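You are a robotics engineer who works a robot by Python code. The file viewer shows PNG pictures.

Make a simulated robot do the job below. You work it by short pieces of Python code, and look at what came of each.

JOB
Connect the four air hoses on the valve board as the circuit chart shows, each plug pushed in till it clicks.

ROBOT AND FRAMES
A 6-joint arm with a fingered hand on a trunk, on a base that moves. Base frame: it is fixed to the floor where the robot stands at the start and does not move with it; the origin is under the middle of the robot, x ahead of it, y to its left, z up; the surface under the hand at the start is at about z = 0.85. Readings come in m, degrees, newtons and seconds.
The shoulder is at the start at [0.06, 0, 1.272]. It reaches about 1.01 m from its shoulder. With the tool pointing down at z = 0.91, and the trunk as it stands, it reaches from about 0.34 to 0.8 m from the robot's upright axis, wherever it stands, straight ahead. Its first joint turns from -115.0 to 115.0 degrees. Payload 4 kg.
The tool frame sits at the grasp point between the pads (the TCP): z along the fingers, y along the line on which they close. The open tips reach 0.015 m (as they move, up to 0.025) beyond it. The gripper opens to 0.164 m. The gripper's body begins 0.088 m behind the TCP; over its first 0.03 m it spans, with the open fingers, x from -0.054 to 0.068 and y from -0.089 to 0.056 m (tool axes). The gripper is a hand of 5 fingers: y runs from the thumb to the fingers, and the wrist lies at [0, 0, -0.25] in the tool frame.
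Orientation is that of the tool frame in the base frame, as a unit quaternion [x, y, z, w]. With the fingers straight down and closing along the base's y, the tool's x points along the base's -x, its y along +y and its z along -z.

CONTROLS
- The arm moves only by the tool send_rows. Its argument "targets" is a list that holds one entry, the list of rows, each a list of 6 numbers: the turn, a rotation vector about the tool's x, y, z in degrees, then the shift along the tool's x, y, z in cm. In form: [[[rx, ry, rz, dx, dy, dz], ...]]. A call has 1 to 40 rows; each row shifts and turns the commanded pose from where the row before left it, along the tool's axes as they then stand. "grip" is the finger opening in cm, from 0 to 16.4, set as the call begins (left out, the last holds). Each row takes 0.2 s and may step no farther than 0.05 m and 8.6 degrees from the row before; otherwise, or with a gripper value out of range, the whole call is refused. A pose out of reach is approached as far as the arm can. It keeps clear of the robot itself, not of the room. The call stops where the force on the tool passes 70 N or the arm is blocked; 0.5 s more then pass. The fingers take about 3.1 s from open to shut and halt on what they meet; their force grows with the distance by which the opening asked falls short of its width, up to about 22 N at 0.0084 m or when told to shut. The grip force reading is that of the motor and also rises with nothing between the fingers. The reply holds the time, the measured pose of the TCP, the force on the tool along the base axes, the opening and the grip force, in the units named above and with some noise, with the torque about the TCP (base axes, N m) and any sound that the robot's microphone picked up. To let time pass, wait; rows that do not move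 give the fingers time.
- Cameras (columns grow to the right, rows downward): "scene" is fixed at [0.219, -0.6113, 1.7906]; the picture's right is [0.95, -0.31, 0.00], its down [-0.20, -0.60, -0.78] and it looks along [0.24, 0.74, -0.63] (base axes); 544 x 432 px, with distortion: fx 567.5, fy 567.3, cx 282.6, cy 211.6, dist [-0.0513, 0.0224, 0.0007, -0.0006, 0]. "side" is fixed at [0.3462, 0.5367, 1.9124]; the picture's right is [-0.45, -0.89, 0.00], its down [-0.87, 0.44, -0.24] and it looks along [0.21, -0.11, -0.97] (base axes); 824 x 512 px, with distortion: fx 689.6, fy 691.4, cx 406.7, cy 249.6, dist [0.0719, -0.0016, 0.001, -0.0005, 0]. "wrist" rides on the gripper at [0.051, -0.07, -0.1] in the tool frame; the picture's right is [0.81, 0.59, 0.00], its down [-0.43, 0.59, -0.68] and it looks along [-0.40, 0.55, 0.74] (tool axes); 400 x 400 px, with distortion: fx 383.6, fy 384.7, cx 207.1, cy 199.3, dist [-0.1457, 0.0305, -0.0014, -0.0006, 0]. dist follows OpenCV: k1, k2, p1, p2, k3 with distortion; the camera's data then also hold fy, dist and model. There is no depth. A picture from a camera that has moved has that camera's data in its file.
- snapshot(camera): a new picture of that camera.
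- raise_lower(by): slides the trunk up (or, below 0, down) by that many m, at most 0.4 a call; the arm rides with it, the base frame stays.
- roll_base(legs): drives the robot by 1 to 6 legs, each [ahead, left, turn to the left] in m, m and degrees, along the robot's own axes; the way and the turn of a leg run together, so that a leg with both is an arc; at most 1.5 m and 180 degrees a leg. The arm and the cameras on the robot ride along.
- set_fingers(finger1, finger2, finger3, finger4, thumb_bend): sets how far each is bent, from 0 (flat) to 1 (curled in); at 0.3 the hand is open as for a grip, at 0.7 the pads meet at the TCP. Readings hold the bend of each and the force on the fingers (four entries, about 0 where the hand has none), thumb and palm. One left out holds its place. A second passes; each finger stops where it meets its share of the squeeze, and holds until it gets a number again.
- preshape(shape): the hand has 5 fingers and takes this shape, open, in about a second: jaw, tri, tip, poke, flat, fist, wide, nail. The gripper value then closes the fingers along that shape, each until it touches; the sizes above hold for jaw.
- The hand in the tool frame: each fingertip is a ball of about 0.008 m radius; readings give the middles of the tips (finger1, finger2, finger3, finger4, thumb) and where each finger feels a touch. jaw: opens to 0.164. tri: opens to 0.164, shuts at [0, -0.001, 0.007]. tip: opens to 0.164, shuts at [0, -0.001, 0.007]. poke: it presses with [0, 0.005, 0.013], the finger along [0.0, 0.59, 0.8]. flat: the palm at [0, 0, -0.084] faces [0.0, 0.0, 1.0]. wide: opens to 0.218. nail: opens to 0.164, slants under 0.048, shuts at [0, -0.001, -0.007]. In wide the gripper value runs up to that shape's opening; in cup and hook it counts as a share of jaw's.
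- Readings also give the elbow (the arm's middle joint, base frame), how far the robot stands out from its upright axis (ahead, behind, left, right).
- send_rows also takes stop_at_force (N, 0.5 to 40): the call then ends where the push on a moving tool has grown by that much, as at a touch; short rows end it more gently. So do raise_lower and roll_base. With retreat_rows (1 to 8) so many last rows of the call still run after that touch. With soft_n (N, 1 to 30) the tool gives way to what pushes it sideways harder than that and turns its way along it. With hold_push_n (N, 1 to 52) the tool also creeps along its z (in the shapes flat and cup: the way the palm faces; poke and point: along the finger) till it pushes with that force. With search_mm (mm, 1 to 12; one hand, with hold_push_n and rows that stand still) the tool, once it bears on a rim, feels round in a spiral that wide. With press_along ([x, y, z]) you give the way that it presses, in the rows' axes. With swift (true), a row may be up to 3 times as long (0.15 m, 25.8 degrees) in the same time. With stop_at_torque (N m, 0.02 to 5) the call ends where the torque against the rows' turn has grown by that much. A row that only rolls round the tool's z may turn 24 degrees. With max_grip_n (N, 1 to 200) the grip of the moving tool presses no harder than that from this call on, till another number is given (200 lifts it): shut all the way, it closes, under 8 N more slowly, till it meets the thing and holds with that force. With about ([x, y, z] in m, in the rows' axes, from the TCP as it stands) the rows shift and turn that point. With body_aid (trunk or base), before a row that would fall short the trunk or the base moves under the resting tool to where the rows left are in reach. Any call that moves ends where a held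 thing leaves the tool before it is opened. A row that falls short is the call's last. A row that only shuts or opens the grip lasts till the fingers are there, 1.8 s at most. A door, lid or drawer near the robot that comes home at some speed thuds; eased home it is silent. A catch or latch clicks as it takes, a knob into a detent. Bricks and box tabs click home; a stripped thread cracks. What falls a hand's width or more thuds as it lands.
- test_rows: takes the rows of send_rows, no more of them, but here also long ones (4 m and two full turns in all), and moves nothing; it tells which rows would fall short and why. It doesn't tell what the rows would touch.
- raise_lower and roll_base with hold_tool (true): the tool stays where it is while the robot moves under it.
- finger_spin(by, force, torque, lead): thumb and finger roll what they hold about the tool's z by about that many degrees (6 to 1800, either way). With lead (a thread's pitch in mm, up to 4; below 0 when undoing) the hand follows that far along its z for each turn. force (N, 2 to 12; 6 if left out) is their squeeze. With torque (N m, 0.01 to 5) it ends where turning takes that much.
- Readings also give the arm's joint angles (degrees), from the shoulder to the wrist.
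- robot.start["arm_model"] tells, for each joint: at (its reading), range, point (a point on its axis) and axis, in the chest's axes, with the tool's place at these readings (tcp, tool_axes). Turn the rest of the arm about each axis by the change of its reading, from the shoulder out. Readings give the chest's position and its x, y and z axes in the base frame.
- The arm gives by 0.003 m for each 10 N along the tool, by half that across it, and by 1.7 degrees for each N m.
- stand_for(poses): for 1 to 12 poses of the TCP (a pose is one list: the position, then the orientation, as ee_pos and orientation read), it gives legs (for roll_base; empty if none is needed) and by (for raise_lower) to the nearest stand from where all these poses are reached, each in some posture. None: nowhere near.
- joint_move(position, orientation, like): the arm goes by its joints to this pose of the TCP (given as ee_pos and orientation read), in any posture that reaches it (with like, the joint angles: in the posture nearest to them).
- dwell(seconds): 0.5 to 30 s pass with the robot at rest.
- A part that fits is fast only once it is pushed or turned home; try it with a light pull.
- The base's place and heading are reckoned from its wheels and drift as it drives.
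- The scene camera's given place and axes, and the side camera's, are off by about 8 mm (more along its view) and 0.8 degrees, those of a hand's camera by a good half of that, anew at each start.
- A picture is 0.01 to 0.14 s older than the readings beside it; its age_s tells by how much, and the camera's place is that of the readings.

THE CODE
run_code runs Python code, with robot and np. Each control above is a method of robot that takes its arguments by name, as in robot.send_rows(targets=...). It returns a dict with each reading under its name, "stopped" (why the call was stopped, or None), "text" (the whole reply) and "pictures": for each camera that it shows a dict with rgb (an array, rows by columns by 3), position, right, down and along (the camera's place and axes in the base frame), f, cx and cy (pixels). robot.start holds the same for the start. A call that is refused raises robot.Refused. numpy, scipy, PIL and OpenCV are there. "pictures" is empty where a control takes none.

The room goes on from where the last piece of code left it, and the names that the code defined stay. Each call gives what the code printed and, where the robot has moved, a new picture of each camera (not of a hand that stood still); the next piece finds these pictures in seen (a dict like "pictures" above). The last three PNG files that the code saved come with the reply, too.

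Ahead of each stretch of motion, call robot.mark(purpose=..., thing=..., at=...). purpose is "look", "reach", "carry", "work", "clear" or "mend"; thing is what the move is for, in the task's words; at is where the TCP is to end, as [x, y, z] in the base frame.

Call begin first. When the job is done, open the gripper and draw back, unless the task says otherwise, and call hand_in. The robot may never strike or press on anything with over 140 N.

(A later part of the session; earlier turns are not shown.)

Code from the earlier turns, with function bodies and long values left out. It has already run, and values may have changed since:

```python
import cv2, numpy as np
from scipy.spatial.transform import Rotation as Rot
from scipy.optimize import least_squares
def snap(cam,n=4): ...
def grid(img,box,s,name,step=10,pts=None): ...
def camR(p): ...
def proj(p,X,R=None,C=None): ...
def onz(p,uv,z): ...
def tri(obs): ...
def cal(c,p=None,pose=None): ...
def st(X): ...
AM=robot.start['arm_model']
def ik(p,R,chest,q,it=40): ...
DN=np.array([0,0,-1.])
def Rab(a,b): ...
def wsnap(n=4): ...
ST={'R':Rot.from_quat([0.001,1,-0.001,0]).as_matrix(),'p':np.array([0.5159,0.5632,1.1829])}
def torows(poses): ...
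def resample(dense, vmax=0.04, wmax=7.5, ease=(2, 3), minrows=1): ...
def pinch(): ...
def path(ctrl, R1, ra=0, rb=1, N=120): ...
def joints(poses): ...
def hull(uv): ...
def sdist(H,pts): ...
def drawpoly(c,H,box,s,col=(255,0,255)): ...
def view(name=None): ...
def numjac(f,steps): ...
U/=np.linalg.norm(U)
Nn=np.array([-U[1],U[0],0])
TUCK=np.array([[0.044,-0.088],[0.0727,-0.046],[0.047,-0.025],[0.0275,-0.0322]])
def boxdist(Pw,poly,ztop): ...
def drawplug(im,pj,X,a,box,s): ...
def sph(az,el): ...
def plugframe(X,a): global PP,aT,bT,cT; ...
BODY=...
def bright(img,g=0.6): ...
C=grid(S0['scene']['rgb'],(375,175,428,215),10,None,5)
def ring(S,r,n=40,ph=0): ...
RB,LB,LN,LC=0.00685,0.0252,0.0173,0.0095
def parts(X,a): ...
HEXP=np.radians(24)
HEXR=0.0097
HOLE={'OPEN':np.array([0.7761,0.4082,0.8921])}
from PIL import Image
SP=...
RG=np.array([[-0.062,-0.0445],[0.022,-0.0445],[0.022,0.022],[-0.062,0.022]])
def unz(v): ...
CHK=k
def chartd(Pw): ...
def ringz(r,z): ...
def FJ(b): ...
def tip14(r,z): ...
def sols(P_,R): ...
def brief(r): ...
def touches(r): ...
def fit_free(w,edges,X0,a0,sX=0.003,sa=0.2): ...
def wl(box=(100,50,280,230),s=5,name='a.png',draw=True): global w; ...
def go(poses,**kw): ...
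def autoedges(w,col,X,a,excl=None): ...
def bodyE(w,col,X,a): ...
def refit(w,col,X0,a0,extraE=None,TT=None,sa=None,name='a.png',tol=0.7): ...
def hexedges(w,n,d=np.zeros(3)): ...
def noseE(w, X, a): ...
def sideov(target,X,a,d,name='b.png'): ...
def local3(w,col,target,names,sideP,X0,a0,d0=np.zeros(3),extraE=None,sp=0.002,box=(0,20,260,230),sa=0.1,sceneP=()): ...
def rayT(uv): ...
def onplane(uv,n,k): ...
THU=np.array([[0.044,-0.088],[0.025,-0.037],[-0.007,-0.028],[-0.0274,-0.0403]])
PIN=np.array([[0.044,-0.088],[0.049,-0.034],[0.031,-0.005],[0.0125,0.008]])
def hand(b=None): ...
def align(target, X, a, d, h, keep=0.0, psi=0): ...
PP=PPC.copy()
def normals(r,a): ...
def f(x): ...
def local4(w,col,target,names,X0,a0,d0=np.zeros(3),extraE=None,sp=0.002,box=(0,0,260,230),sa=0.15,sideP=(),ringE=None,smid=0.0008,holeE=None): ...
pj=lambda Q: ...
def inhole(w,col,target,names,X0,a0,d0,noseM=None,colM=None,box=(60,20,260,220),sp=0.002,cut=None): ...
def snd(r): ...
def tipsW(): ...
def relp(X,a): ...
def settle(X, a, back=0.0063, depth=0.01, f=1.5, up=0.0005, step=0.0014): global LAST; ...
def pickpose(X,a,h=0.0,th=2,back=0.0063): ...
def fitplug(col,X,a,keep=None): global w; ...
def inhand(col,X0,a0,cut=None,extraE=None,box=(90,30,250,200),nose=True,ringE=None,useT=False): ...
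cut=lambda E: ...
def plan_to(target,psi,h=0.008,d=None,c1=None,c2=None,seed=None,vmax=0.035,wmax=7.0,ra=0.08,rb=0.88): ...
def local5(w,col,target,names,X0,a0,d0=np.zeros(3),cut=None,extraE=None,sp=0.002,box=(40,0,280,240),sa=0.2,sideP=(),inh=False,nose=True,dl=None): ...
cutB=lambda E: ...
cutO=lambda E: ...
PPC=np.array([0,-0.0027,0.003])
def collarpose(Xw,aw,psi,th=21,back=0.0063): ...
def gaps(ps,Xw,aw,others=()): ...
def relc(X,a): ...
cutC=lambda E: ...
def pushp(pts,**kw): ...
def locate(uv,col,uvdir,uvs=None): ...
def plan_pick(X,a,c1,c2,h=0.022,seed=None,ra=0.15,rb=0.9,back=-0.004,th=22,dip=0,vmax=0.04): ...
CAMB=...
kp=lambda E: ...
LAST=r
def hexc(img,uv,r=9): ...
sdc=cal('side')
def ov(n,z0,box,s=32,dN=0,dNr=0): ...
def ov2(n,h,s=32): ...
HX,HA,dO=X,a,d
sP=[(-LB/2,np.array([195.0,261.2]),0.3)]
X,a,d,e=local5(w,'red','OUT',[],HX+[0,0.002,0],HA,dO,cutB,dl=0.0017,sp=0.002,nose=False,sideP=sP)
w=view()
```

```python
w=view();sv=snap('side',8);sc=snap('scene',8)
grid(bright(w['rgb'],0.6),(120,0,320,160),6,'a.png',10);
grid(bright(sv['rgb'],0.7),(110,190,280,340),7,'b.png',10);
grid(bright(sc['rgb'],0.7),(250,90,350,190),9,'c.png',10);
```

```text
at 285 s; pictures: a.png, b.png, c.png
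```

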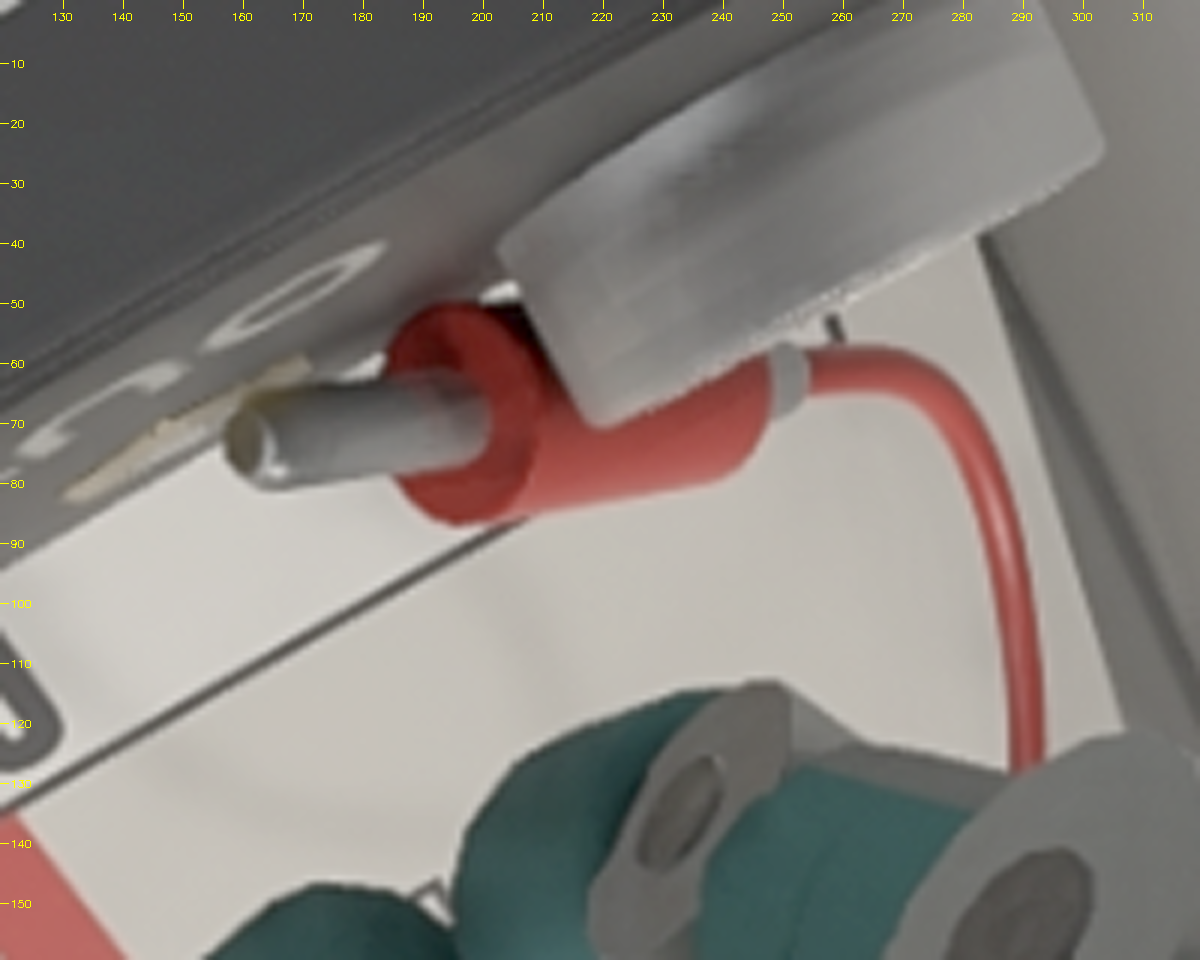

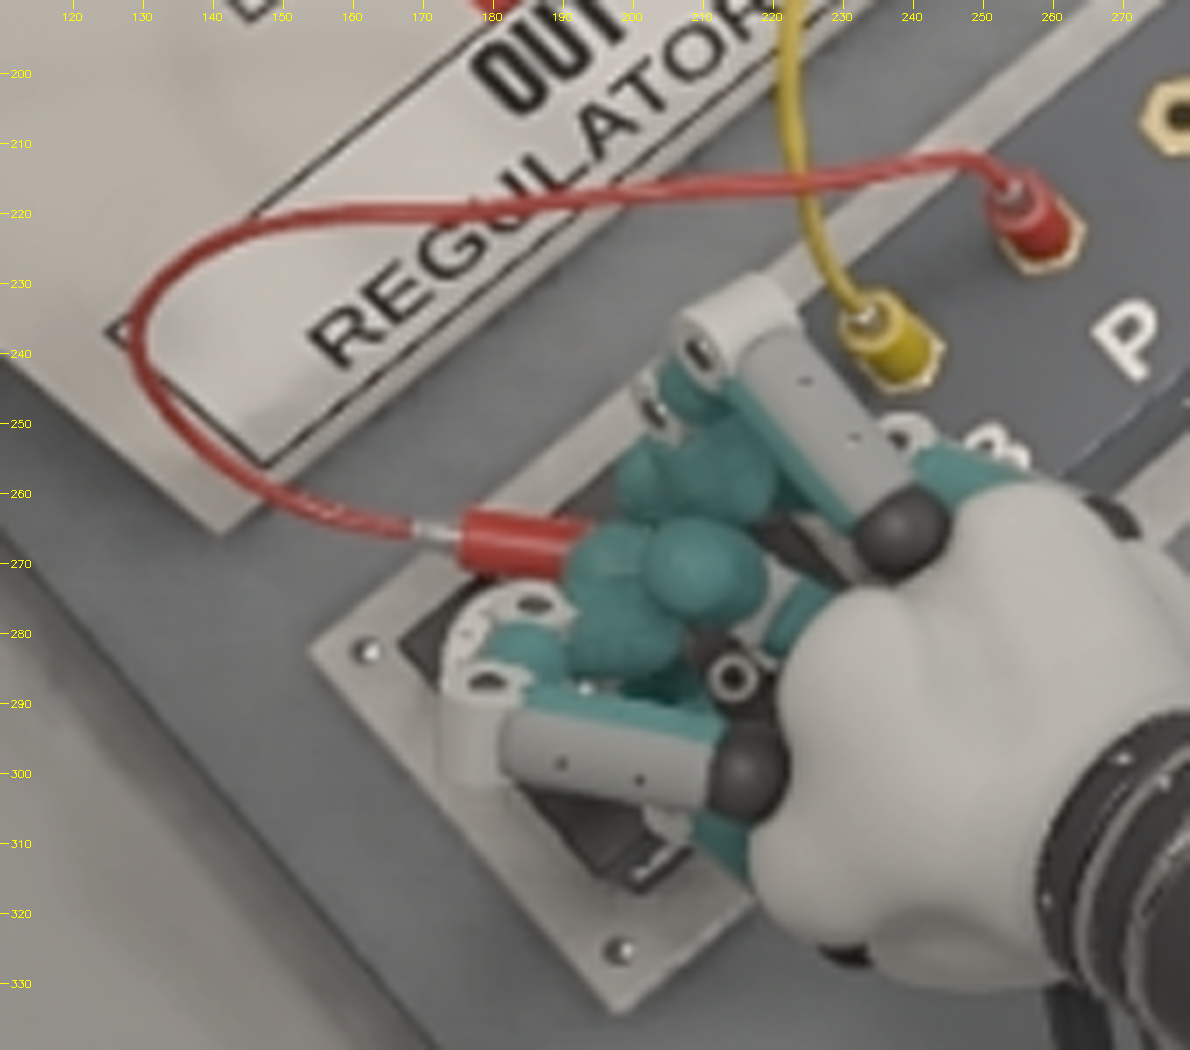

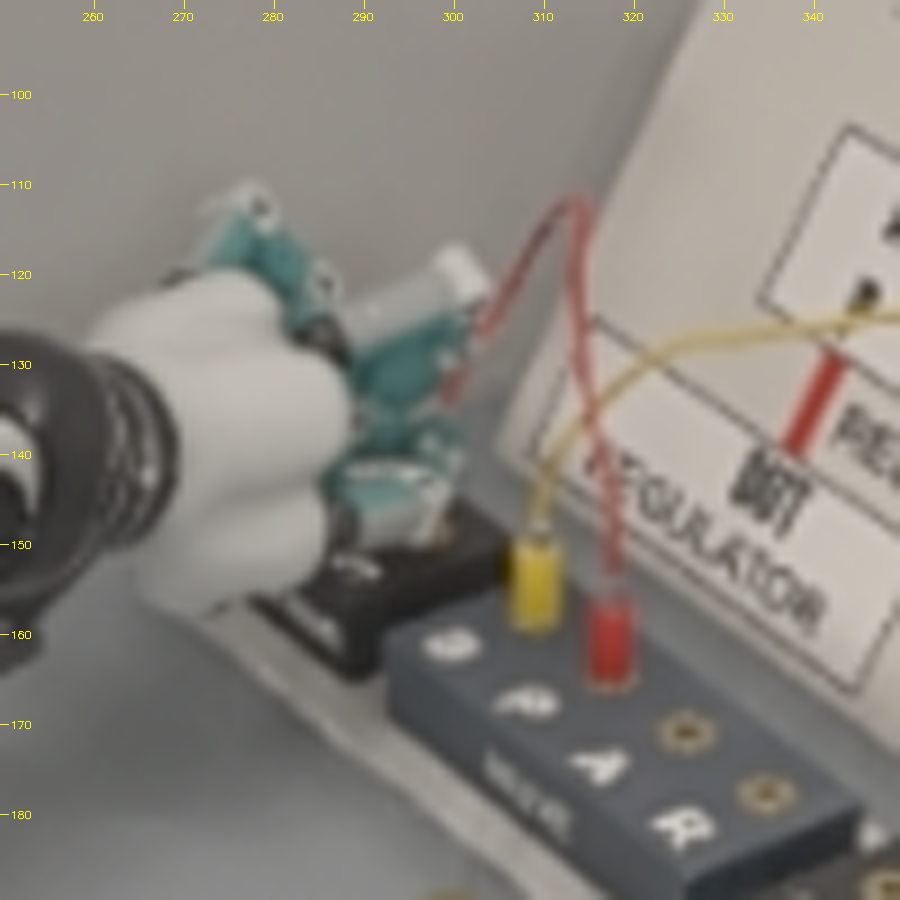

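```python
Rt,pt=w['est'][0],ST['p'];cw=cal('wrist',w,(Rt,pt));dloc=dO.copy();print(unz(dO))
off=np.array(SP['OUT'])-proj(sdc,HOLE['OUT'])[0]
EB=np.array([(196,50),(189,52),(184,60),(186,80),(192,86),(200,86.5),(215,84),(235,80.3),(243,77),(247.5,69),(247,60)],float)
EN=np.array([(157,73),(160,78.5),(166,81),(178,79.3),(162,66),(170,63.3),(180,62)],float)
def f(x):
    X=x[:3];a=sph(x[3],x[4]);d=x[5:8];P_=parts(X,a)
    r=[(sdist(hull(proj(cw,P_['body']+d)),EB)-0.3)/0.7,sdist(hull(proj(cw,P_['nose']+d)),EN)/0.7]
    r.append((proj(cw,X+a*(LB/2+LN)+d)[0]-[160.2,73.3])/0.7);r.append((proj(cw,X+a*(LB/2)+d)[0]-[196.3,68.5])/0.7)
    r.append((proj(cw,HOLE['OUT']+d)[0]-[151.5,71.8])/0.5)
    r.append((proj(sdc,X-a*LB/2)[0]+off-[176.3,266.7])/0.5);r.append((proj(sdc,X-a*(LB/2+LC))[0]+off-[168.8,265.5])/0.7)
    r.append((d-[*(-0.0007*U+0.0015*Nn)[:2],0.001])/0.0015)
    return np.concatenate(r)
a0=0.6*U-0.75*Nn+[0,0,-0.25];a0/=np.linalg.norm(a0);x0=np.r_[HOLE['OUT']-a0*0.03+[0,0,0.003],np.arctan2(a0[1],a0[0]),np.arcsin(a0[2]),0,0,0]
stp=[1e-4]*3+[3e-3]*2+[1e-4]*3
s=least_squares(f,x0,x_scale=np.array(stp)*10,loss='soft_l1',jac=numjac(f,stp));x=s.x;print(s.fun.round(1))
X3=x[:3];a3=sph(x[3],x[4]);d3=x[5:8];print('centre',unz(X3-HOLE['OUT']),'dir',unz(a3*1e-1)/100,'tip',unz(X3+a3*(LB/2+LN)-HOLE['OUT']),'rear',unz(X3-a3*LB/2-HOLE['OUT']),'d',unz(d3))
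im=grid(bright(w['rgb'],0.6),(120,0,320,160),6,None,10);drawplug(im,lambda Q:proj(cw,Q+d3),X3,a3,(120,0,320,160),6)
for zz in (0,0.012):drawpoly(im,hull(proj(cw,ring(HOLE['OUT']-0.037*U+[0,0,zz]+d3,0.018,32,0))),(120,0,320,160),6,(0,255,0))
Image.fromarray(im).save('a.png')
print(BODY.shape,BODY.min(0),BODY.max(0),CAMB)
```

```text
[-1.8  2.5  1.1]
[ 0.   0.2  1.   0.1 -0.3 -0.  -0.2  0.   0.2  0.3  1.1 -0.5  0.6  0.8  0.5  2.6  0.2 -0.1  1.8 -0.1 -1.6  0.3 -0.1  0.  -0.4 -0.7  0.8 -0.1  1.6  0.5  0.5]
centre [-22.6  17.    8.9] dir [ 0.652 -0.728 -0.212] tip [-3.1 -4.7  2.5] rear [-30.8  26.2  11.5] d [-0.7  4.   1.8]
(20, 3) [-0.048 -0.082 -0.112] [ 0.063   0.0495 -0.088 ] [[ 0.0482 -0.081  -0.0992]
 [ 0.0405 -0.0704 -0.1115]
 [ 0.0628 -0.0704 -0.0992]
 [ 0.055  -0.0597 -0.1115]
 [ 0.059  -0.0958 -0.1192]
 [ 0.0513 -0.0852 -0.1315]
 [ 0.0736 -0.0852 -0.1192]
 [ 0.0658 -0.0746 -0.1315]]
at 285 s; pictures: a.png
```

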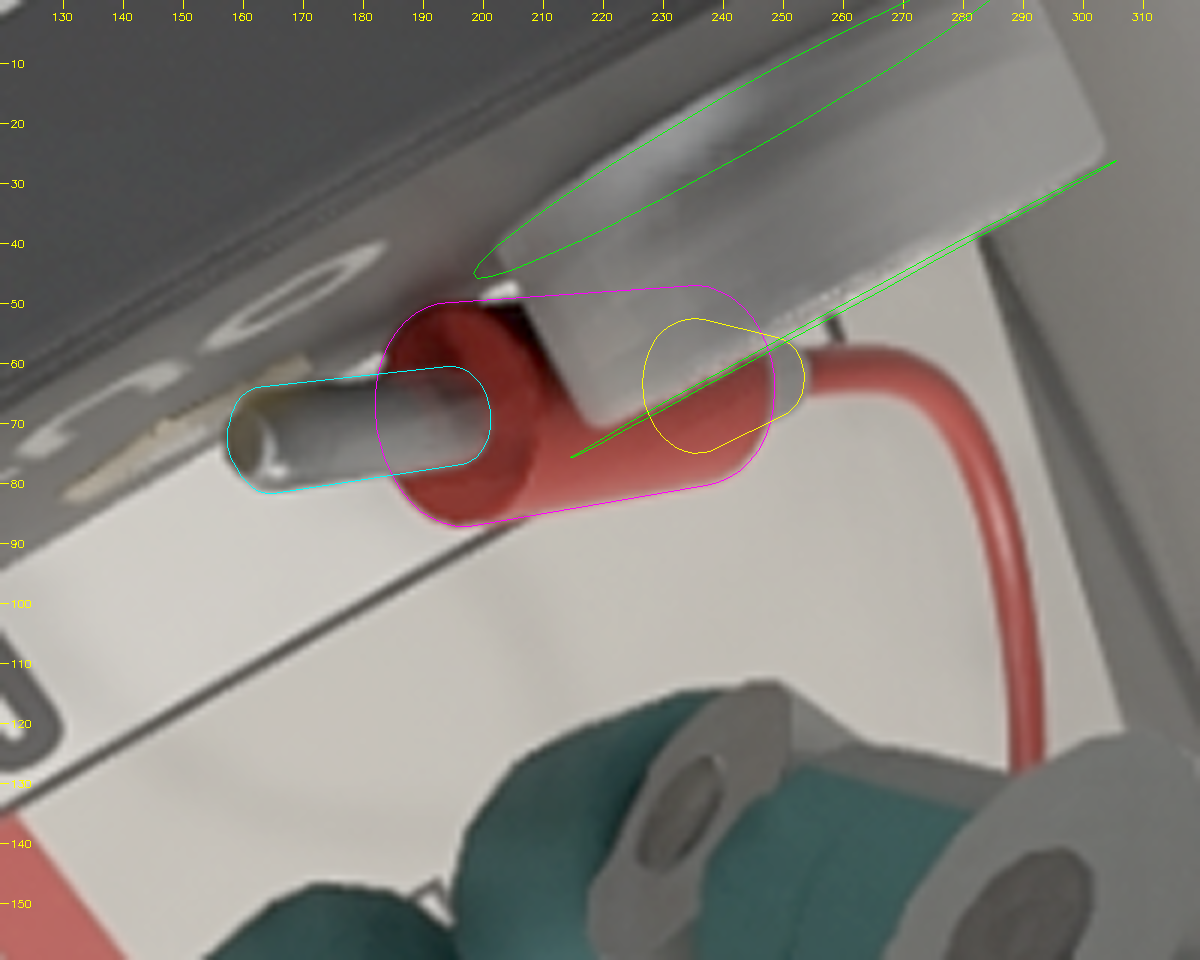

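```python
from scipy.interpolate import splprep,splev
def curve(P,n=300):
    tck,u=splprep(np.array(P,float).T,s=0,k=min(3,len(P)-1));return np.array(splev(np.linspace(0,1,n),tck)).T
cs=curve([(168,265),(158,263.5),(148,259.5),(137,251.5),(129.5,240),(131,230.5),(138,224.5),(150,221),(170,220),(200,217.5),(225,215.5),(240,213),(248,212.3),(253,216)])
cc=curve([(297,138),(299.5,133),(303.5,125.5),(307,119),(311,113),(313.5,111.3),(314,116),(314,126),(315.5,136),(317.5,146),(317.5,155)])
scc=cal('scene');HOSE=[];j0=0
# monotone matching of the two curves by the gap between their rays
D=np.zeros((60,100));PX=np.zeros((60,100,3))
for i,p_ in enumerate(cs[::5]):
    for j,q_ in enumerate(cc[::3]):
        Xx,er=tri([(sdc,p_-off),(scc,q_)]);D[i,j]=np.linalg.norm(np.concatenate(er));PX[i,j]=Xx
C=D.copy()
for i in range(1,60): C[i]=D[i]+np.minimum.accumulate(C[i-1])
j=C[-1].argmin();idx=[j]
for i in range(58,-1,-1): j=C[i,:j+1].argmin();idx.append(j)
idx=idx[::-1];HOSE=np.array([PX[i,j] for i,j in enumerate(idx)])
for i in range(0,60,4): print(unz(HOSE[i]-HOLE['OUT']),D[i,idx[i]].round(1))
print(CHK,np.linalg.norm(np.diff(HOSE,axis=0),axis=1).sum())
print(FJ(0.645),FJ(0.66),PIN,TUCK,THU)
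print(AM)
```

```text
Traceback (most recent call last):
  File "code258", line 11, in <module>
    Xx,er=tri([(sdc,p_-off),(scc,q_)]);D[i,j]=np.linalg.norm(np.concatenate(er));PX[i,j]=Xx
          ~~~^^^^^^^^^^^^^^^^^^^^^^^^^
  File "code3", line 21, in tri
    d=ray(p,uv)[0];M=np.eye(3)-np.outer(d,d);A+=M;b+=M@p['position']
      ~~~^^^^^^
TypeError: 'numpy.ndarray' object is not callable
at 285 s; pictures: none, as the robot has not moved
```

```python
def ray(p,uv):
    uv=np.atleast_2d(np.array(uv,float));K=np.array([[p['f'],0,p['cx']],[0,p['fy'],p['cy']],[0,0,1.]])
    n=cv2.undistortPoints(uv.reshape(-1,1,2),K,np.array(p['dist'],float)).reshape(-1,2)
    d=np.c_[n,np.ones(len(n))]@camR(p);return d/np.linalg.norm(d,axis=1)[:,None]
print(onz(sdc,proj(sdc,HOLE['OUT']),HOLE['OUT'][2])-HOLE['OUT'])
def hose3(cs_,cc_):
    A_=ray(sdc,cs_);B_=ray(scc,cc_);c0,c1=np.array(sdc['position']),np.array(scc['position']);n=np.cross(A_[:,None],B_[None]);D=np.abs(n@(c1-c0))/np.linalg.norm(n,axis=2)
    C=D.copy()
    for i in range(1,len(D)): C[i]=D[i]+np.minimum.accumulate(C[i-1])
    j=C[-1].argmin();idx=[j]
    for i in range(len(D)-2,-1,-1): j=C[i,:j+1].argmin();idx.append(j)
    idx=idx[::-1];return np.array([tri([(sdc,cs_[i]),(scc,cc_[j])])[0] for i,j in enumerate(idx)]),np.array([D[i,j] for i,j in enumerate(idx)])
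HOSE,er=hose3(cs[::5]-off,cc)
for i in range(0,60,4): print(unz(HOSE[i]-HOLE['OUT']),(er[i]*1e3).round(1))
print(CHK,np.linalg.norm(np.diff(HOSE,axis=0),axis=1).sum())
print(FJ(0.645),FJ(0.66),PIN,TUCK,THU)
print(AM)
```

```text
[[-0. -0.  0.]]
[-37.8  34.1  15.7] 0.2
[-48.6  48.   17.2] 0.0
[-54.5  61.3  26.3] 0.0
[-55.3  73.1  41.5] 0.2
[-48.7  80.9  63.8] 0.0
[-32.2  81.1  82.4] 0.2
[-15.2  72.1  92.3] 0.7
[-1.1 61.9 95.1] 0.1
[11.5 51.9 93.2] 0.1
[24.5 41.8 92.4] 0.1
[38.  32.  91.9] 0.1
[51.3 23.4 87.9] 0.1
[64.5 16.7 78.8] 0.0
[78.3 10.6 69.6] 0.0
[93.3  2.4 67.2] 0.0
[0.5724 0.079 ] 0.28692535538676867
[[ 0.044  -0.088 ]
 [ 0.0524 -0.0347]
 [ 0.0356 -0.0053]
 [ 0.0181  0.0073]] [[ 0.044  -0.088 ]
 [ 0.0514 -0.0345]
 [ 0.0335 -0.0059]
 [ 0.0154  0.0059]] [[ 0.044  -0.088 ]
 [ 0.049  -0.034 ]
 [ 0.031  -0.005 ]
 [ 0.0125  0.008 ]] [[ 0.044  -0.088 ]
 [ 0.0727 -0.046 ]
 [ 0.047  -0.025 ]
 [ 0.0275 -0.0322]] [[ 0.044  -0.088 ]
 [ 0.025  -0.037 ]
 [-0.007  -0.028 ]
 [-0.0274 -0.0403]]
{'at': [-39.5, 19.2, 0.0, 99.29, -0.01, 61.45, -50.45], 'range': [[-112.0, 112.0], [-18.0, 155.0], [0.0, 0.0], [2.0, 147.0], [-164.0, 164.0], [-81.0, 81.0], [-172.0, 172.0]], 'point': [[0.0588, -0.0023, -0.0996], [0.0587, -0.0025, 0.0004], [0.0854, 0.0194, 0.1004], [0.1763, 0.094, 0.321], [0.2784, 0.1782, 0.2938], [0.4649, 0.3322, 0.1632], [0.4651, 0.3323, 0.0932]], 'axis': [[0.001, 0.002, -1.0], [-0.6361, 0.7716, 0.0009], [0.0, 0.0, 0.0], [-0.6361, 0.7716, 0.0009], [0.6787, 0.56, -0.4752], [-0.6361, 0.7716, 0.0007], [0.002, 0.0025, -1.0]], 'slides': [False, False, False, False, False, False, False], 'tcp': [0.4654, 0.3328, -0.0868], 'tool_axes': [[-1.0, 0.0007, -0.002], [0.0007, 1.0, 0.0025], [0.002, 0.0025, -1.0]]}
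at 285 s; pictures: none, as the robot has not moved
```

```python
O=HOLE['OUT'];GC=O-0.0375*U
ang_=np.radians(np.arange(0,360,20))
PALM=np.concatenate([np.c_[r_*np.cos(ang_),r_*np.sin(ang_),np.full(18,z_)] for r_,z_ in((0.02,-0.086),(0.04,-0.086),(0.054,-0.09),(0.054,-0.11),(0.048,-0.135),(0.036,-0.16),(0.036,-0.2))])
def gauged(Pw):
    r_=np.linalg.norm((Pw-GC)[:,:2],axis=1)-0.017;dz=Pw[:,2]-O[2]-0.0113
    return np.where((r_<0)&(dz<0),np.maximum(r_,dz),np.hypot(np.maximum(r_,0),np.maximum(dz,0)))
ch=np.array(LAST['chest position'])
def score(R,p,b=0.652,far=3):
    Hd=hand(b);Fg=np.concatenate(list(Hd.values()))@R.T+p;Bd=np.r_[PALM,CAMB]@R.T+p;Hs=HOSE[far:]
    Ft=np.concatenate([Hd['f2'],Hd['f3'],Hd['th'],Hd['f1'][:22],Hd['f4'][:22]])@R.T+p
    return dict(g=gauged(Fg).min()-0.008,blk=boxdist(Fg,RG,O[2]).min()-0.009,hose=min(np.linalg.norm(Ft[:,None]-Hs,axis=2).min()-0.012,np.linalg.norm(Bd[:,None]-Hs,axis=2).min()-0.004),
      wall=min(st(Fg)[:,0].min()-0.011,st(Bd)[:,0].min())+0.122,chart=min(chartd(Fg).min()-0.011,chartd(Bd).min()))
res=[]
for back in (0.0063,0.011,0.018):
  for th in (-40,-30,-20,-10,0,10,20):
    for ro in (-30,-20,-10,0,10,20,30):
      for yw in (-15,0,15):
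        plugframe(PPC,sph(np.radians(-90+yw),np.radians(th)));bb=Rot.from_rotvec(np.radians(ro)*a3).apply(DN);R=Rab(a3,bb);P_=X3-a3*(LB/2+back);p=P_-R@PP
        sc_=score(R,p);m=min(sc_.values())
        if m>-0.003:
            q,e=ik(p,R,ch,[-42,80,40,10,50,0]);res.append((m,back,th,ro,yw,{k:round(v*1e3) for k,v in sc_.items()},q.round(),round(e*1e3,1),unz(R[:,2]*1e-3)))
res.sort(key=lambda r_:-r_[0]);print(len(res))
for r_ in [r_ for r_ in res if r_[1]==0.0063][:20]+[r_ for r_ in res if r_[1]==0.011][:14]+[r_ for r_ in res if r_[1]==0.018][:8]: print(*r_[1:])
```

```text
83
0.0063 -20 -30 -15 {'g': 2, 'blk': 4, 'hose': 2, 'wall': 62, 'chart': 13} [-30.  88.  30.  51.  57. -38.] 0.0 [-0.7  0.1 -0.7]
0.0063 -20 -20 -15 {'g': 1, 'blk': 5, 'hose': 1, 'wall': 55, 'chart': 24} [-33.  79.  46.  48.  44. -41.] 0.0 [-0.6  0.2 -0.8]
0.0063 -10 -20 -15 {'g': 0, 'blk': 5, 'hose': 0, 'wall': 44, 'chart': 17} [-34.  93.  15.  31.  63. -22.] 0.0 [-0.5  0.  -0.9]
0.0063 -40 -30 0 {'g': -1, 'blk': 8, 'hose': 3, 'wall': 65, 'chart': 35} [-29.  79.  58.  90.  45. -92.] 0.0 [-0.8  0.3 -0.5]
0.0063 -40 -30 -15 {'g': 4, 'blk': -1, 'hose': 1, 'wall': 64, 'chart': 26} [-29.  79.  58.  90.  45. -77.] 0.1 [-0.8  0.3 -0.5]
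0.0063 -40 -20 -15 {'g': 2, 'blk': -1, 'hose': -1, 'wall': 60, 'chart': 39} [-32.  74.  65.  97.  36. -89.] 0.0 [-0.7  0.4 -0.6]
0.0063 -30 -30 -15 {'g': 3, 'blk': 3, 'hose': -1, 'wall': 63, 'chart': 20} [-30.  81.  48.  69.  47. -57.] 0.0 [-0.8  0.2 -0.6]
0.0063 0 -30 -15 {'g': 1, 'blk': 3, 'hose': 0, 'wall': 40, 'chart': -1} [-33. 101.   0.  30.  83. -18.] 61.1 [-0.5 -0.2 -0.8]
0.0063 -30 -30 0 {'g': -1, 'blk': 8, 'hose': 1, 'wall': 65, 'chart': 27} [-30.  81.  48.  69.  47. -72.] 0.0 [-0.8  0.2 -0.6]
0.0063 0 -20 -15 {'g': -1, 'blk': 5, 'hose': -1, 'wall': 33, 'chart': 9} [-35. 100.  -0.  23.  78. -14.] 37.8 [-0.4 -0.1 -0.9]
0.0063 -10 -30 -15 {'g': 2, 'blk': 4, 'hose': -1, 'wall': 52, 'chart': 6} [-31.  95.  14.  39.  70. -25.] 31.3 [-0.6 -0.1 -0.8]
0.0063 -20 -30 0 {'g': -2, 'blk': 8, 'hose': 2, 'wall': 58, 'chart': 19} [-30.  88.  30.  51.  57. -53.] 0.1 [-0.7  0.1 -0.7]
0.0063 10 -20 -15 {'g': -1, 'blk': 5, 'hose': -2, 'wall': 23, 'chart': 1} [-36.  99.   0.  17.  87. -12.] 76.1 [-0.3 -0.2 -0.9]
0.0063 -10 -30 0 {'g': -2, 'blk': 8, 'hose': -1, 'wall': 47, 'chart': 11} [-31.  88.  28.  40.  65. -45.] 23.9 [-0.6 -0.1 -0.8]
0.0063 0 -30 0 {'g': -2, 'blk': 7, 'hose': 0, 'wall': 36, 'chart': 4} [-33.  96.  10.  31.  80. -36.] 67.8 [-0.5 -0.2 -0.8]
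0.0063 -30 -20 -15 {'g': 1, 'blk': 3, 'hose': -2, 'wall': 60, 'chart': 32} [-32.  75.  58.  71.  36. -64.] 0.0 [-0.7  0.3 -0.7]
0.0063 20 10 -15 {'g': -1, 'blk': -3, 'hose': -2, 'wall': 3, 'chart': 21} [-46.  98.  -0. -10.  87.   6.] 77.0 [ 0.2  0.  -1. ]
0.0063 20 0 -15 {'g': -2, 'blk': 0, 'hose': -3, 'wall': 7, 'chart': 11} [-43.  98.   0.  -2.  89.  -0.] 85.2 [ 0.1 -0.1 -1. ]
0.011 -40 -30 0 {'g': 3, 'blk': 9, 'hose': 2, 'wall': 62, 'chart': 32} [-30.  79.  57.  90.  45. -91.] 0.0 [-0.8  0.3 -0.5]
0.011 -30 -30 0 {'g': 2, 'blk': 9, 'hose': 2, 'wall': 62, 'chart': 25} [-30.  82.  46.  69.  48. -71.] 0.0 [-0.8  0.2 -0.6]
0.011 -20 -30 0 {'g': 2, 'blk': 9, 'hose': 1, 'wall': 55, 'chart': 17} [-31.  90.  26.  50.  58. -51.] 0.0 [-0.7  0.1 -0.7]
0.011 -20 -30 -15 {'g': 6, 'blk': 8, 'hose': 1, 'wall': 59, 'chart': 10} [-31.  90.  26.  50.  58. -36.] 0.0 [-0.7  0.1 -0.7]
0.011 -20 -20 -15 {'g': 5, 'blk': 8, 'hose': 1, 'wall': 52, 'chart': 22} [-33.  80.  44.  47.  44. -40.] 0.0 [-0.6  0.2 -0.8]
0.011 -10 -30 0 {'g': 2, 'blk': 9, 'hose': 0, 'wall': 44, 'chart': 9} [-32.  89.  24.  39.  66. -43.] 28.6 [-0.6 -0.1 -0.8]
0.011 -30 -30 -15 {'g': 7, 'blk': 6, 'hose': -1, 'wall': 60, 'chart': 17} [-30.  82.  46.  69.  48. -56.] 0.0 [-0.8  0.2 -0.6]
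0.011 -10 -20 0 {'g': 0, 'blk': 6, 'hose': -1, 'wall': 34, 'chart': 19} [-34. 101.  -0.  29.  69. -32.] 3.8 [-0.5  0.  -0.9]
0.011 -10 -20 -15 {'g': 5, 'blk': 8, 'hose': -1, 'wall': 41, 'chart': 14} [-34. 101.   1.  29.  68. -18.] 3.7 [-0.5  0.  -0.9]
0.011 -20 -20 0 {'g': 0, 'blk': 6, 'hose': -1, 'wall': 45, 'chart': 28} [-33.  80.  44.  47.  44. -55.] 0.0 [-0.6  0.2 -0.8]
0.011 0 -30 0 {'g': 1, 'blk': 9, 'hose': -1, 'wall': 33, 'chart': 1} [-33.  96.   9.  31.  80. -35.] 71.0 [-0.5 -0.2 -0.8]
0.011 -10 -30 -15 {'g': 6, 'blk': 7, 'hose': -1, 'wall': 49, 'chart': 3} [-32.  95.  13.  38.  70. -25.] 35.7 [-0.6 -0.1 -0.8]
0.011 20 10 -15 {'g': 3, 'blk': -1, 'hose': 2, 'wall': 0, 'chart': 18} [-46.  98.   0. -10.  87.   6.] 81.2 [ 0.2  0.  -1. ]
0.011 -40 20 -15 {'g': -1, 'blk': -1, 'hose': 5, 'wall': 30, 'chart': 47} [-43.  69.  78.   8. -22. -15.] 0.0 [-0.3  0.8 -0.6]
0.018 -30 -30 15 {'g': 2, 'blk': 8, 'hose': 3, 'wall': 58, 'chart': 29} [-30.  83.  44.  68.  48. -84.] 0.0 [-0.8  0.2 -0.6]
0.018 -20 -20 -15 {'g': 11, 'blk': 11, 'hose': 2, 'wall': 47, 'chart': 18} [-33.  81.  40.  46.  45. -38.] 0.0 [-0.6  0.2 -0.8]
0.018 -40 -30 0 {'g': 8, 'blk': 11, 'hose': 2, 'wall': 57, 'chart': 29} [-30.  80.  54.  88.  45. -89.] 0.0 [-0.8  0.3 -0.5]
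0.018 -30 -30 0 {'g': 8, 'blk': 11, 'hose': 1, 'wall': 58, 'chart': 21} [-30.  83.  44.  67.  48. -69.] 0.0 [-0.8  0.2 -0.6]
0.018 -20 -30 15 {'g': 3, 'blk': 8, 'hose': 1, 'wall': 48, 'chart': 23} [-31.  95.  17.  48.  61. -62.] 0.0 [-0.7  0.1 -0.7]
0.018 -40 -20 -15 {'g': 7, 'blk': 6, 'hose': 1, 'wall': 53, 'chart': 33} [-32.  75.  62.  95.  35. -86.] 0.0 [-0.7  0.4 -0.6]
0.018 -40 -30 15 {'g': 1, 'blk': 7, 'hose': 1, 'wall': 58, 'chart': 29} [ -30.   80.   55.   89.   45. -104.] 0.0 [-0.8  0.3 -0.5]
0.018 -30 20 -15 {'g': 6, 'blk': 1, 'hose': 1, 'wall': 16, 'chart': 45} [ -45.   68.   71. -125.   10.  120.] 0.0 [-0.2  0.7 -0.7]
at 285 s; pictures: none, as the robot has not moved
```

```python
def plugd(R,p,b):
    Hd=hand(b);Q=np.concatenate([Hd['f2'],Hd['f3'],Hd['th'],Hd['f1'][:22],Hd['f4'][:22]])@R.T+p
    Pn=X3+np.linspace(LB/2,LB/2+LN,6)[:,None]*a3;Pb=X3+np.linspace(-LB/2,LB/2,6)[:,None]*a3
    return min(np.linalg.norm(Q[:,None]-Pn,axis=2).min()-0.015,np.linalg.norm(Q[:,None]-Pb,axis=2).min()-0.019)
res=[]
for back in (0.0063,0.009,0.012,0.016):
  for th in (-40,-35,-30,-25,-20,-10):
    for ro in (0,5,10,15,20,25,30):
      for yw in (-25,-15,-8,0):
        plugframe(PPC,sph(np.radians(-90+yw),np.radians(th)));bb=Rot.from_rotvec(np.radians(ro)*a3).apply(DN);R=Rab(a3,bb);P_=X3-a3*(LB/2+back);p=P_-R@PP
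        sc_=score(R,p,0.66);sc_['plug']=plugd(R,p,0.66);m=min(sc_.values())
        if m>-0.002:
            q,e=ik(p,R,ch,[-43,70,78,8,-22,-15]);res.append((m,back,th,ro,yw,{k:round(v*1e3,1) for k,v in sc_.items()},q.round(),round(e*1e3,1),(unz(R[:,2]*1e-1)/100).round(2),(unz(R[:,0]*1e-1)/100).round(2)))
res.sort(key=lambda r_:-r_[0]);print(len(res))
for bk in (0.0063,0.009,0.012,0.016):
    for r_ in [r_ for r_ in res if r_[1]==bk][:9]: print(*r_[1:])
```

```text
at64(26.5), 'chart': np.float64(53.1), 'plug': np.float64(5.4)} [-46.  68.  74.  54. -16. -50.] 0.0 [-0.16  0.73 -0.66] [-0.94 -0.31 -0.11]
0.0063 -25 25 -25 {'g': np.float64(0.6), 'blk': np.float64(-1.0), 'hose': np.float64(1.7), 'wall': np.float64(22.8), 'chart': np.float64(53.7), 'plug': np.float64(5.2)} [-47.  68.  71.  85. -15. -80.] 0.0 [-0.11  0.69 -0.71] [-0.95 -0.28 -0.14]
0.0063 -20 25 -25 {'g': np.float64(1.3), 'blk': np.float64(-1.3), 'hose': np.float64(0.1), 'wall': np.float64(19.5), 'chart': np.float64(54.5), 'plug': np.float64(5.2)} [ -48.   69.   67.  111.  -19. -106.] 0.0 [-0.05  0.65 -0.76] [-0.95 -0.26 -0.16]
0.0063 -40 25 -25 {'g': np.float64(-1.4), 'blk': np.float64(-0.2), 'hose': np.float64(4.8), 'wall': np.float64(34.9), 'chart': np.float64(51.8), 'plug': np.float64(2.5)} [-45.  69.  79.  18. -25. -16.] 0.0 [-0.28  0.79 -0.54] [-0.93 -0.37 -0.06]
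0.0063 -40 5 -25 {'g': np.float64(0.0), 'blk': np.float64(0.3), 'hose': np.float64(-1.7), 'wall': np.float64(52.7), 'chart': np.float64(49.5), 'plug': np.float64(2.5)} [-39.  68.  77. -37. -20.  45.] 0.1 [-0.48  0.63 -0.61] [-0.87 -0.41  0.26]
0.0063 -40 0 -25 {'g': np.float64(1.1), 'blk': np.float64(-1.7), 'hose': np.float64(-0.9), 'wall': np.float64(54.5), 'chart': np.float64(49.1), 'plug': np.float64(2.5)} [-37.  69.  75. -51. -22.  61.] 0.0 [-0.53  0.59 -0.61] [-0.85 -0.41  0.33]
0.009 -35 25 -25 {'g': np.float64(0.8), 'blk': np.float64(0.2), 'hose': np.float64(3.7), 'wall': np.float64(28.8), 'chart': np.float64(50.9), 'plug': np.float64(4.7)} [-46.  68.  76.  33. -20. -29.] 0.0 [-0.22  0.77 -0.6 ] [-0.94 -0.34 -0.09]
0.009 -30 25 -25 {'g': np.float64(2.6), 'blk': np.float64(0.0), 'hose': np.float64(2.6), 'wall': np.float64(24.8), 'chart': np.float64(51.6), 'plug': np.float64(5.4)} [-46.  68.  74.  56. -16. -51.] 0.0 [-0.16  0.73 -0.66] [-0.94 -0.31 -0.11]
0.009 -25 25 -25 {'g': np.float64(3.3), 'blk': np.float64(-0.2), 'hose': np.float64(1.1), 'wall': np.float64(21.1), 'chart': np.float64(52.4), 'plug': np.float64(5.2)} [-47.  69.  70.  86. -15. -81.] 0.0 [-0.11  0.69 -0.71] [-0.95 -0.28 -0.14]
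0.009 -20 25 -25 {'g': np.float64(3.9), 'blk': np.float64(-0.4), 'hose': np.float64(-0.7), 'wall': np.float64(17.7), 'chart': np.float64(53.1), 'plug': np.float64(5.2)} [ -48.   70.   66.  113.  -19. -107.] 0.0 [-0.05  0.65 -0.76] [-0.95 -0.26 -0.16]
0.009 -25 20 -15 {'g': np.float64(-1.0), 'blk': np.float64(-1.1), 'hose': np.float64(0.5), 'wall': np.float64(18.5), 'chart': np.float64(50.9), 'plug': np.float64(8.2)} [ -45.   68.   70.   96.  -10. -100.] 0.0 [-0.16  0.65 -0.74] [-0.89 -0.42 -0.17]
0.009 -20 20 -15 {'g': np.float64(-0.5), 'blk': np.float64(-1.2), 'hose': np.float64(-1.2), 'wall': np.float64(14.9), 'chart': np.float64(51.4), 'plug': np.float64(8.3)} [ -46.   69.   66.  128.  -15. -131.] 0.0 [-0.11  0.6  -0.79] [-0.89 -0.41 -0.19]
0.009 -40 0 -25 {'g': np.float64(3.4), 'blk': np.float64(-0.2), 'hose': np.float64(-1.2), 'wall': np.float64(52.7), 'chart': np.float64(47.8), 'plug': np.float64(1.9)} [-37.  69.  74. -52. -21.  61.] 0.0 [-0.53  0.59 -0.61] [-0.85 -0.41  0.33]
0.009 -30 20 -15 {'g': np.float64(-1.5), 'blk': np.float64(-1.0), 'hose': np.float64(2.5), 'wall': np.float64(22.4), 'chart': np.float64(50.4), 'plug': np.float64(6.0)} [-45.  68.  74.  48. -10. -53.] 0.0 [-0.22  0.69 -0.69] [-0.88 -0.44 -0.16]
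0.009 -30 30 -25 {'g': np.float64(2.4), 'blk': np.float64(-1.7), 'hose': np.float64(10.3), 'wall': np.float64(20.0), 'chart': np.float64(52.4), 'plug': np.float64(5.4)} [-48.  69.  73.  60. -21. -56.] 0.0 [-0.11  0.77 -0.63] [-0.94 -0.28 -0.19]
0.012 -35 25 -25 {'g': np.float64(1.3), 'blk': np.float64(1.0), 'hose': np.float64(3.1), 'wall': np.float64(26.8), 'chart': np.float64(49.3), 'plug': np.float64(4.3)} [-46.  69.  76.  34. -19. -30.] 0.0 [-0.22  0.77 -0.6 ] [-0.94 -0.34 -0.09]
0.012 -30 25 -25 {'g': np.float64(4.7), 'blk': np.float64(0.9), 'hose': np.float64(2.1), 'wall': np.float64(22.8), 'chart': np.float64(50.1), 'plug': np.float64(5.4)} [-46.  68.  73.  57. -16. -53.] 0.0 [-0.16  0.73 -0.66] [-0.94 -0.31 -0.11]
0.012 -25 25 -25 {'g': np.float64(6.2), 'blk': np.float64(0.7), 'hose': np.float64(0.7), 'wall': np.float64(19.1), 'chart': np.float64(50.8), 'plug': np.float64(5.2)} [-47.  69.  69.  88. -15. -83.] 0.1 [-0.11  0.69 -0.71] [-0.95 -0.28 -0.14]
0.012 -35 20 -15 {'g': np.float64(0.0), 'blk': np.float64(-0.1), 'hose': np.float64(3.7), 'wall': np.float64(24.6), 'chart': np.float64(48.4), 'plug': np.float64(2.5)} [-44.  68.  76.  22. -15. -27.] 0.0 [-0.27  0.73 -0.63] [-0.88 -0.45 -0.14]
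0.012 -30 20 -15 {'g': np.float64(0.9), 'blk': np.float64(-0.2), 'hose': np.float64(1.6), 'wall': np.float64(20.4), 'chart': np.float64(48.8), 'plug': np.float64(5.6)} [-45.  68.  73.  50. -10. -55.] 0.0 [-0.22  0.69 -0.69] [-0.88 -0.44 -0.16]
0.012 -25 20 -15 {'g': np.float64(1.7), 'blk': np.float64(-0.2), 'hose': np.float64(-0.1), 'wall': np.float64(16.5), 'chart': np.float64(49.3), 'plug': np.float64(8.1)} [ -45.   68.   69.   98.  -10. -102.] 0.1 [-0.16  0.65 -0.74] [-0.89 -0.42 -0.17]
0.012 -40 20 -15 {'g': np.float64(-0.8), 'blk': np.float64(-0.2), 'hose': np.float64(5.2), 'wall': np.float64(29.0), 'chart': np.float64(47.9), 'plug': np.float64(-0.5)} [-43.  69.  78.   8. -22. -15.] 0.0 [-0.32  0.76 -0.57] [-0.87 -0.47 -0.13]
0.012 -30 30 -25 {'g': np.float64(3.0), 'blk': np.float64(-1.1), 'hose': np.float64(9.6), 'wall': np.float64(18.0), 'chart': np.float64(50.9), 'plug': np.float64(5.4)} [-48.  69.  73.  61. -21. -58.] 0.0 [-0.11  0.77 -0.63] [-0.94 -0.28 -0.19]
0.012 -35 30 -25 {'g': np.float64(-0.3), 'blk': np.float64(-1.1), 'hose': np.float64(10.8), 'wall': np.float64(21.9), 'chart': np.float64(50.1), 'plug': np.float64(4.3)} [-47.  69.  75.  41. -24. -39.] 0.0 [-0.17  0.8  -0.57] [-0.94 -0.31 -0.16]
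0.016 -35 25 -25 {'g': np.float64(2.1), 'blk': np.float64(2.1), 'hose': np.float64(2.7), 'wall': np.float64(24.2), 'chart': np.float64(47.3), 'plug': np.float64(4.2)} [-46.  69.  75.  35. -19. -31.] 0.0 [-0.22  0.77 -0.6 ] [-0.94 -0.34 -0.09]
0.016 -30 25 -25 {'g': np.float64(5.5), 'blk': np.float64(2.0), 'hose': np.float64(1.5), 'wall': np.float64(20.2), 'chart': np.float64(48.0), 'plug': np.float64(5.4)} [-46.  69.  72.  59. -15. -55.] 0.0 [-0.16  0.73 -0.66] [-0.94 -0.31 -0.11]
0.016 -30 20 -15 {'g': np.float64(4.2), 'blk': np.float64(0.9), 'hose': np.float64(1.2), 'wall': np.float64(17.8), 'chart': np.float64(46.7), 'plug': np.float64(5.7)} [-45.  68.  72.  54. -10. -58.] 0.0 [-0.22  0.69 -0.69] [-0.88 -0.44 -0.16]
0.016 -35 20 -15 {'g': np.float64(3.2), 'blk': np.float64(0.9), 'hose': np.float64(2.8), 'wall': np.float64(22.0), 'chart': np.float64(46.3), 'plug': np.float64(2.2)} [-44.  68.  75.  23. -15. -28.] 0.0 [-0.27  0.73 -0.63] [-0.88 -0.45 -0.14]
0.016 -30 15 -8 {'g': np.float64(0.6), 'blk': np.float64(0.9), 'hose': np.float64(0.7), 'wall': np.float64(18.5), 'chart': np.float64(45.6), 'plug': np.float64(4.9)} [-43.  68.  71.  35.  -5. -45.] 0.1 [-0.28  0.65 -0.71] [-0.83 -0.53 -0.16]
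0.016 -25 20 -15 {'g': np.float64(5.2), 'blk': np.float64(1.0), 'hose': np.float64(0.2), 'wall': np.float64(13.9), 'chart': np.float64(47.2), 'plug': np.float64(8.1)} [ -46.   69.   68.  102.  -10. -106.] 0.0 [-0.16  0.65 -0.74] [-0.89 -0.42 -0.17]
0.016 -10 30 -25 {'g': np.float64(12.2), 'blk': np.float64(-0.0), 'hose': np.float64(2.8), 'wall': np.float64(3.9), 'chart': np.float64(51.6), 'plug': np.float64(5.5)} [ -50.   76.   50.  132.  -36. -127.] 0.0 [ 0.13  0.59 -0.8 ] [-0.94 -0.18 -0.29]
0.016 -20 30 -25 {'g': np.float64(10.1), 'blk': np.float64(-0.1), 'hose': np.float64(5.5), 'wall': np.float64(8.9), 'chart': np.float64(50.1), 'plug': np.float64(5.2)} [ -49.   72.   63.  106.  -24. -102.] 0.0 [ 0.01  0.69 -0.72] [-0.94 -0.23 -0.24]
0.016 -25 30 -25 {'g': np.float64(7.0), 'blk': np.float64(-0.1), 'hose': np.float64(7.0), 'wall': np.float64(12.0), 'chart': np.float64(49.4), 'plug': np.float64(5.2)} [-49.  70.  68.  85. -21. -82.] 0.0 [-0.05  0.73 -0.68] [-0.94 -0.26 -0.21]
at 285 s; pictures: none, as the robot has not moved
```

```python
def grippose(X,a,back,th,ro,yw,d=np.zeros(3)):
    plugframe(PPC,sph(np.radians(-90+yw),np.radians(th)));bb=Rot.from_rotvec(np.radians(ro)*a).apply(DN);return X-a*(LB/2+back)+d,Rab(a,bb)
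def fmt(sc_): return {k:round(float(v)*1e3,1) for k,v in sc_.items()}
d3=-0.0007*U+0.0025*Nn+[0,0,0.0015]
for args in [(0.009,-35,25,-25),(0.009,-33,23,-22),(0.0095,-34,22,-20),(0.010,-35,22,-22)]:
    P1,R1=grippose(X3,a3,*args);print(args,fmt(score(R1,P1-R1@PP,0.657)),fmt(score(R1,P1-R1@PP,0.7)),ik(P1-R1@PP,R1,ch,[-43,70,78,8,-22,-15])[0].round())
P1,R1=grippose(X3,a3,0.0095,-35,23,-22,d3);PH=P1+[0,0,0.014]-0.006*Nn
print('now pinch',unz(pinch()-O),'goal',unz(PH-O))
ps=resample(path([pinch()+[0,0,0.004]+0.012*Nn,PH+[0,0,0.006]-0.008*Nn,PH],R1,ra=0,rb=0.9),vmax=0.012,wmax=4,ease=(1,2))
for (R_,p_),q in zip(ps,joints(ps)): print(unz(p_+R_@PP-O),fmt(score(R_,p_-d3,0.657)),round(plugd(R_,p_-d3,0.657)*1e3,1),q.round())
t=robot.test_rows(targets=[torows(ps)]);print(t['text'])
```

```text
(0.009, -35, 25, -25) {'g': 0.8, 'blk': -0.1, 'hose': 3.7, 'wall': 28.8, 'chart': 50.5} {'g': 0.8, 'blk': 0.3, 'hose': 3.7, 'wall': 28.8, 'chart': 49.5} [-46.  68.  76.  33. -20. -29.]
(0.009, -33, 23, -22) {'g': 1.2, 'blk': -0.3, 'hose': 2.6, 'wall': 26.8, 'chart': 50.4} {'g': -0.0, 'blk': 0.1, 'hose': 2.6, 'wall': 26.8, 'chart': 49.4} [-45.  68.  75.  37. -16. -36.]
(0.0095, -34, 22, -20) {'g': 0.7, 'blk': -0.4, 'hose': 2.8, 'wall': 26.8, 'chart': 49.8} {'g': -0.7, 'blk': 0.0, 'hose': 2.8, 'wall': 26.8, 'chart': 48.9} [-45.  68.  76.  30. -16. -31.]
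(0.01, -35, 22, -22) {'g': 1.7, 'blk': 0.3, 'hose': 1.2, 'wall': 28.8, 'chart': 49.5} {'g': 0.4, 'blk': 0.7, 'hose': 1.2, 'wall': 28.8, 'chart': 48.6} [-45.  68.  76.  26. -17. -25.]
now pinch [ 0.2 -7.2 39.1] goal [-37.7  29.6  29.1]
[-0.8 -3.5 39.9] {'g': 15.0, 'blk': 23.5, 'hose': 27.4, 'wall': 71.2, 'chart': 96.5} 24.2 [-45.  64.  93.  17. -43. -12.]
[-7.4  4.1 39.9] {'g': 13.7, 'blk': 23.9, 'hose': 22.4, 'wall': 63.2, 'chart': 89.8} 21.8 [-45.  63.  91.  18. -37. -14.]
[-15.7  10.6  38.5] {'g': 12.6, 'blk': 22.9, 'hose': 19.8, 'wall': 53.7, 'chart': 83.5} 21.3 [-45.  63.  88.  19. -32. -16.]
[-24.2  16.6  36.4] {'g': 10.6, 'blk': 20.9, 'hose': 18.1, 'wall': 44.0, 'chart': 77.1} 18.9 [-45.  64.  85.  22. -27. -19.]
[-32.4  22.7  33.4] {'g': 7.6, 'blk': 17.9, 'hose': 15.8, 'wall': 34.5, 'chart': 70.3} 14.2 [-45.  65.  82.  25. -22. -24.]
[-36.5  26.9  31. ] {'g': 6.1, 'blk': 15.3, 'hose': 13.1, 'wall': 29.3, 'chart': 65.4} 11.7 [-45.  65.  79.  29. -18. -28.]
[-37.7  29.6  29.1] {'g': 5.4, 'blk': 13.4, 'hose': 11.0, 'wall': 28.2, 'chart': 62.0} 10.5 [-45.  66.  78.  30. -18. -29.]
every row is in reach
fingertips at the last pose, as now bent (base frame): [[0.696, 0.776, 0.918], [0.677, 0.777, 0.96], [0.698, 0.752, 0.963], [0.707, 0.764, 0.919], [0.683, 0.763, 0.973]]
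at 285 s; pictures: scene, wrist, side
```

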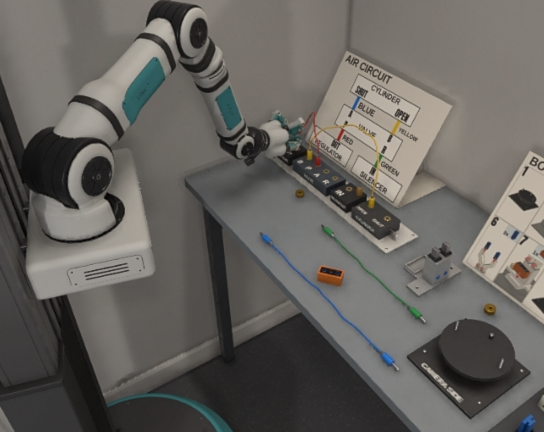

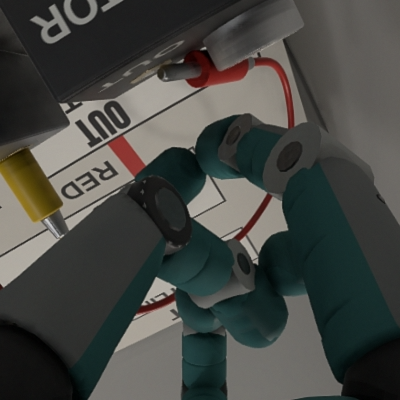

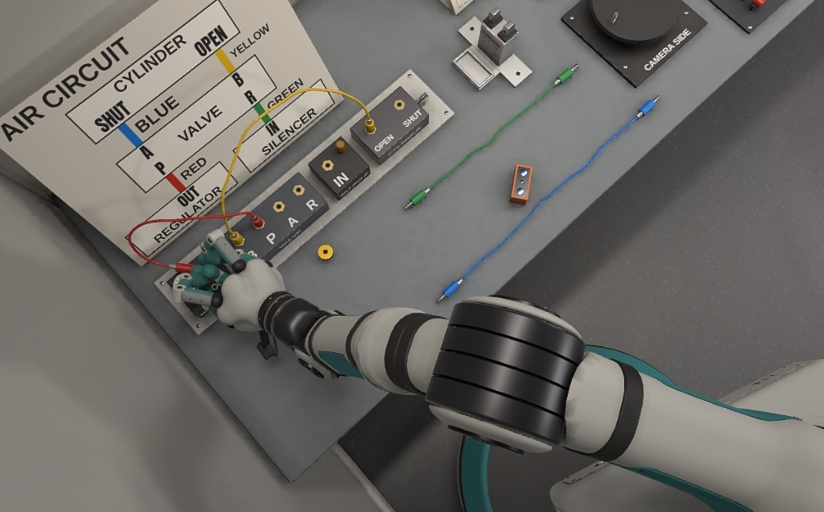

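```python
robot.mark(purpose='mend',thing='second red plug, lying on the regulator block',at=ps[-1][1].tolist())
r=robot.set_fingers(finger1=0.657,finger4=0.657);LAST=r
r=go(ps,max_grip_n=9);print(r['fingertips'])
w=view();sv=snap('side',8)
cw=cal('wrist',w,(w['est'][0],ST['p']));box=(0,0,300,260)
im=grid(bright(w['rgb'],0.6),box,4,None,10);drawplug(im,lambda Q:proj(cw,Q+d3),X3,a3,box,4)
drawpoly(im,hull(proj(cw,ring(O+d3,HEXR,6,HEXP))),box,4,(0,255,0));drawpoly(im,hull(proj(cw,ring(GC+[0,0,0.0113]+d3,0.017,32,0))),box,4,(0,255,0))
Image.fromarray(im).save('a.png')
```

```text
{'t': 288.3, 'ee_pos': [0.6985, 0.7685, 0.9255], 'ft_force': [0.2, -0.1, 0.3], 'ft_torque': [-0.03, -0.02, -0.03], 'grasp_force': 0.1, 'finger forces': [0.0, 0.1, 0.0, 0.0, 0.1, 0.0], 'joint angles': [-45.5, 65.1, 0.0, 79.1, 30.5, -18.0, -29.3]}
  bend [0.65, 0.76, 0.75, 0.65, 1.0] tips [0.0172, -0.0057, 0.0064] [-0.0175, -0.0062, 0.0072] []
read-cmd mm [-1.3 -0.3  0.5] deg [-0.15 -0.03 -0.27]
[[0.0172, -0.0057, 0.0064], [0.0157, 0.0216, -0.0317], [-0.0165, 0.0223, -0.0301], [-0.0175, -0.0062, 0.0072], [-0.0004, 0.0283, -0.0414]]
at 288 s; pictures: scene, wrist, side, a.png
```

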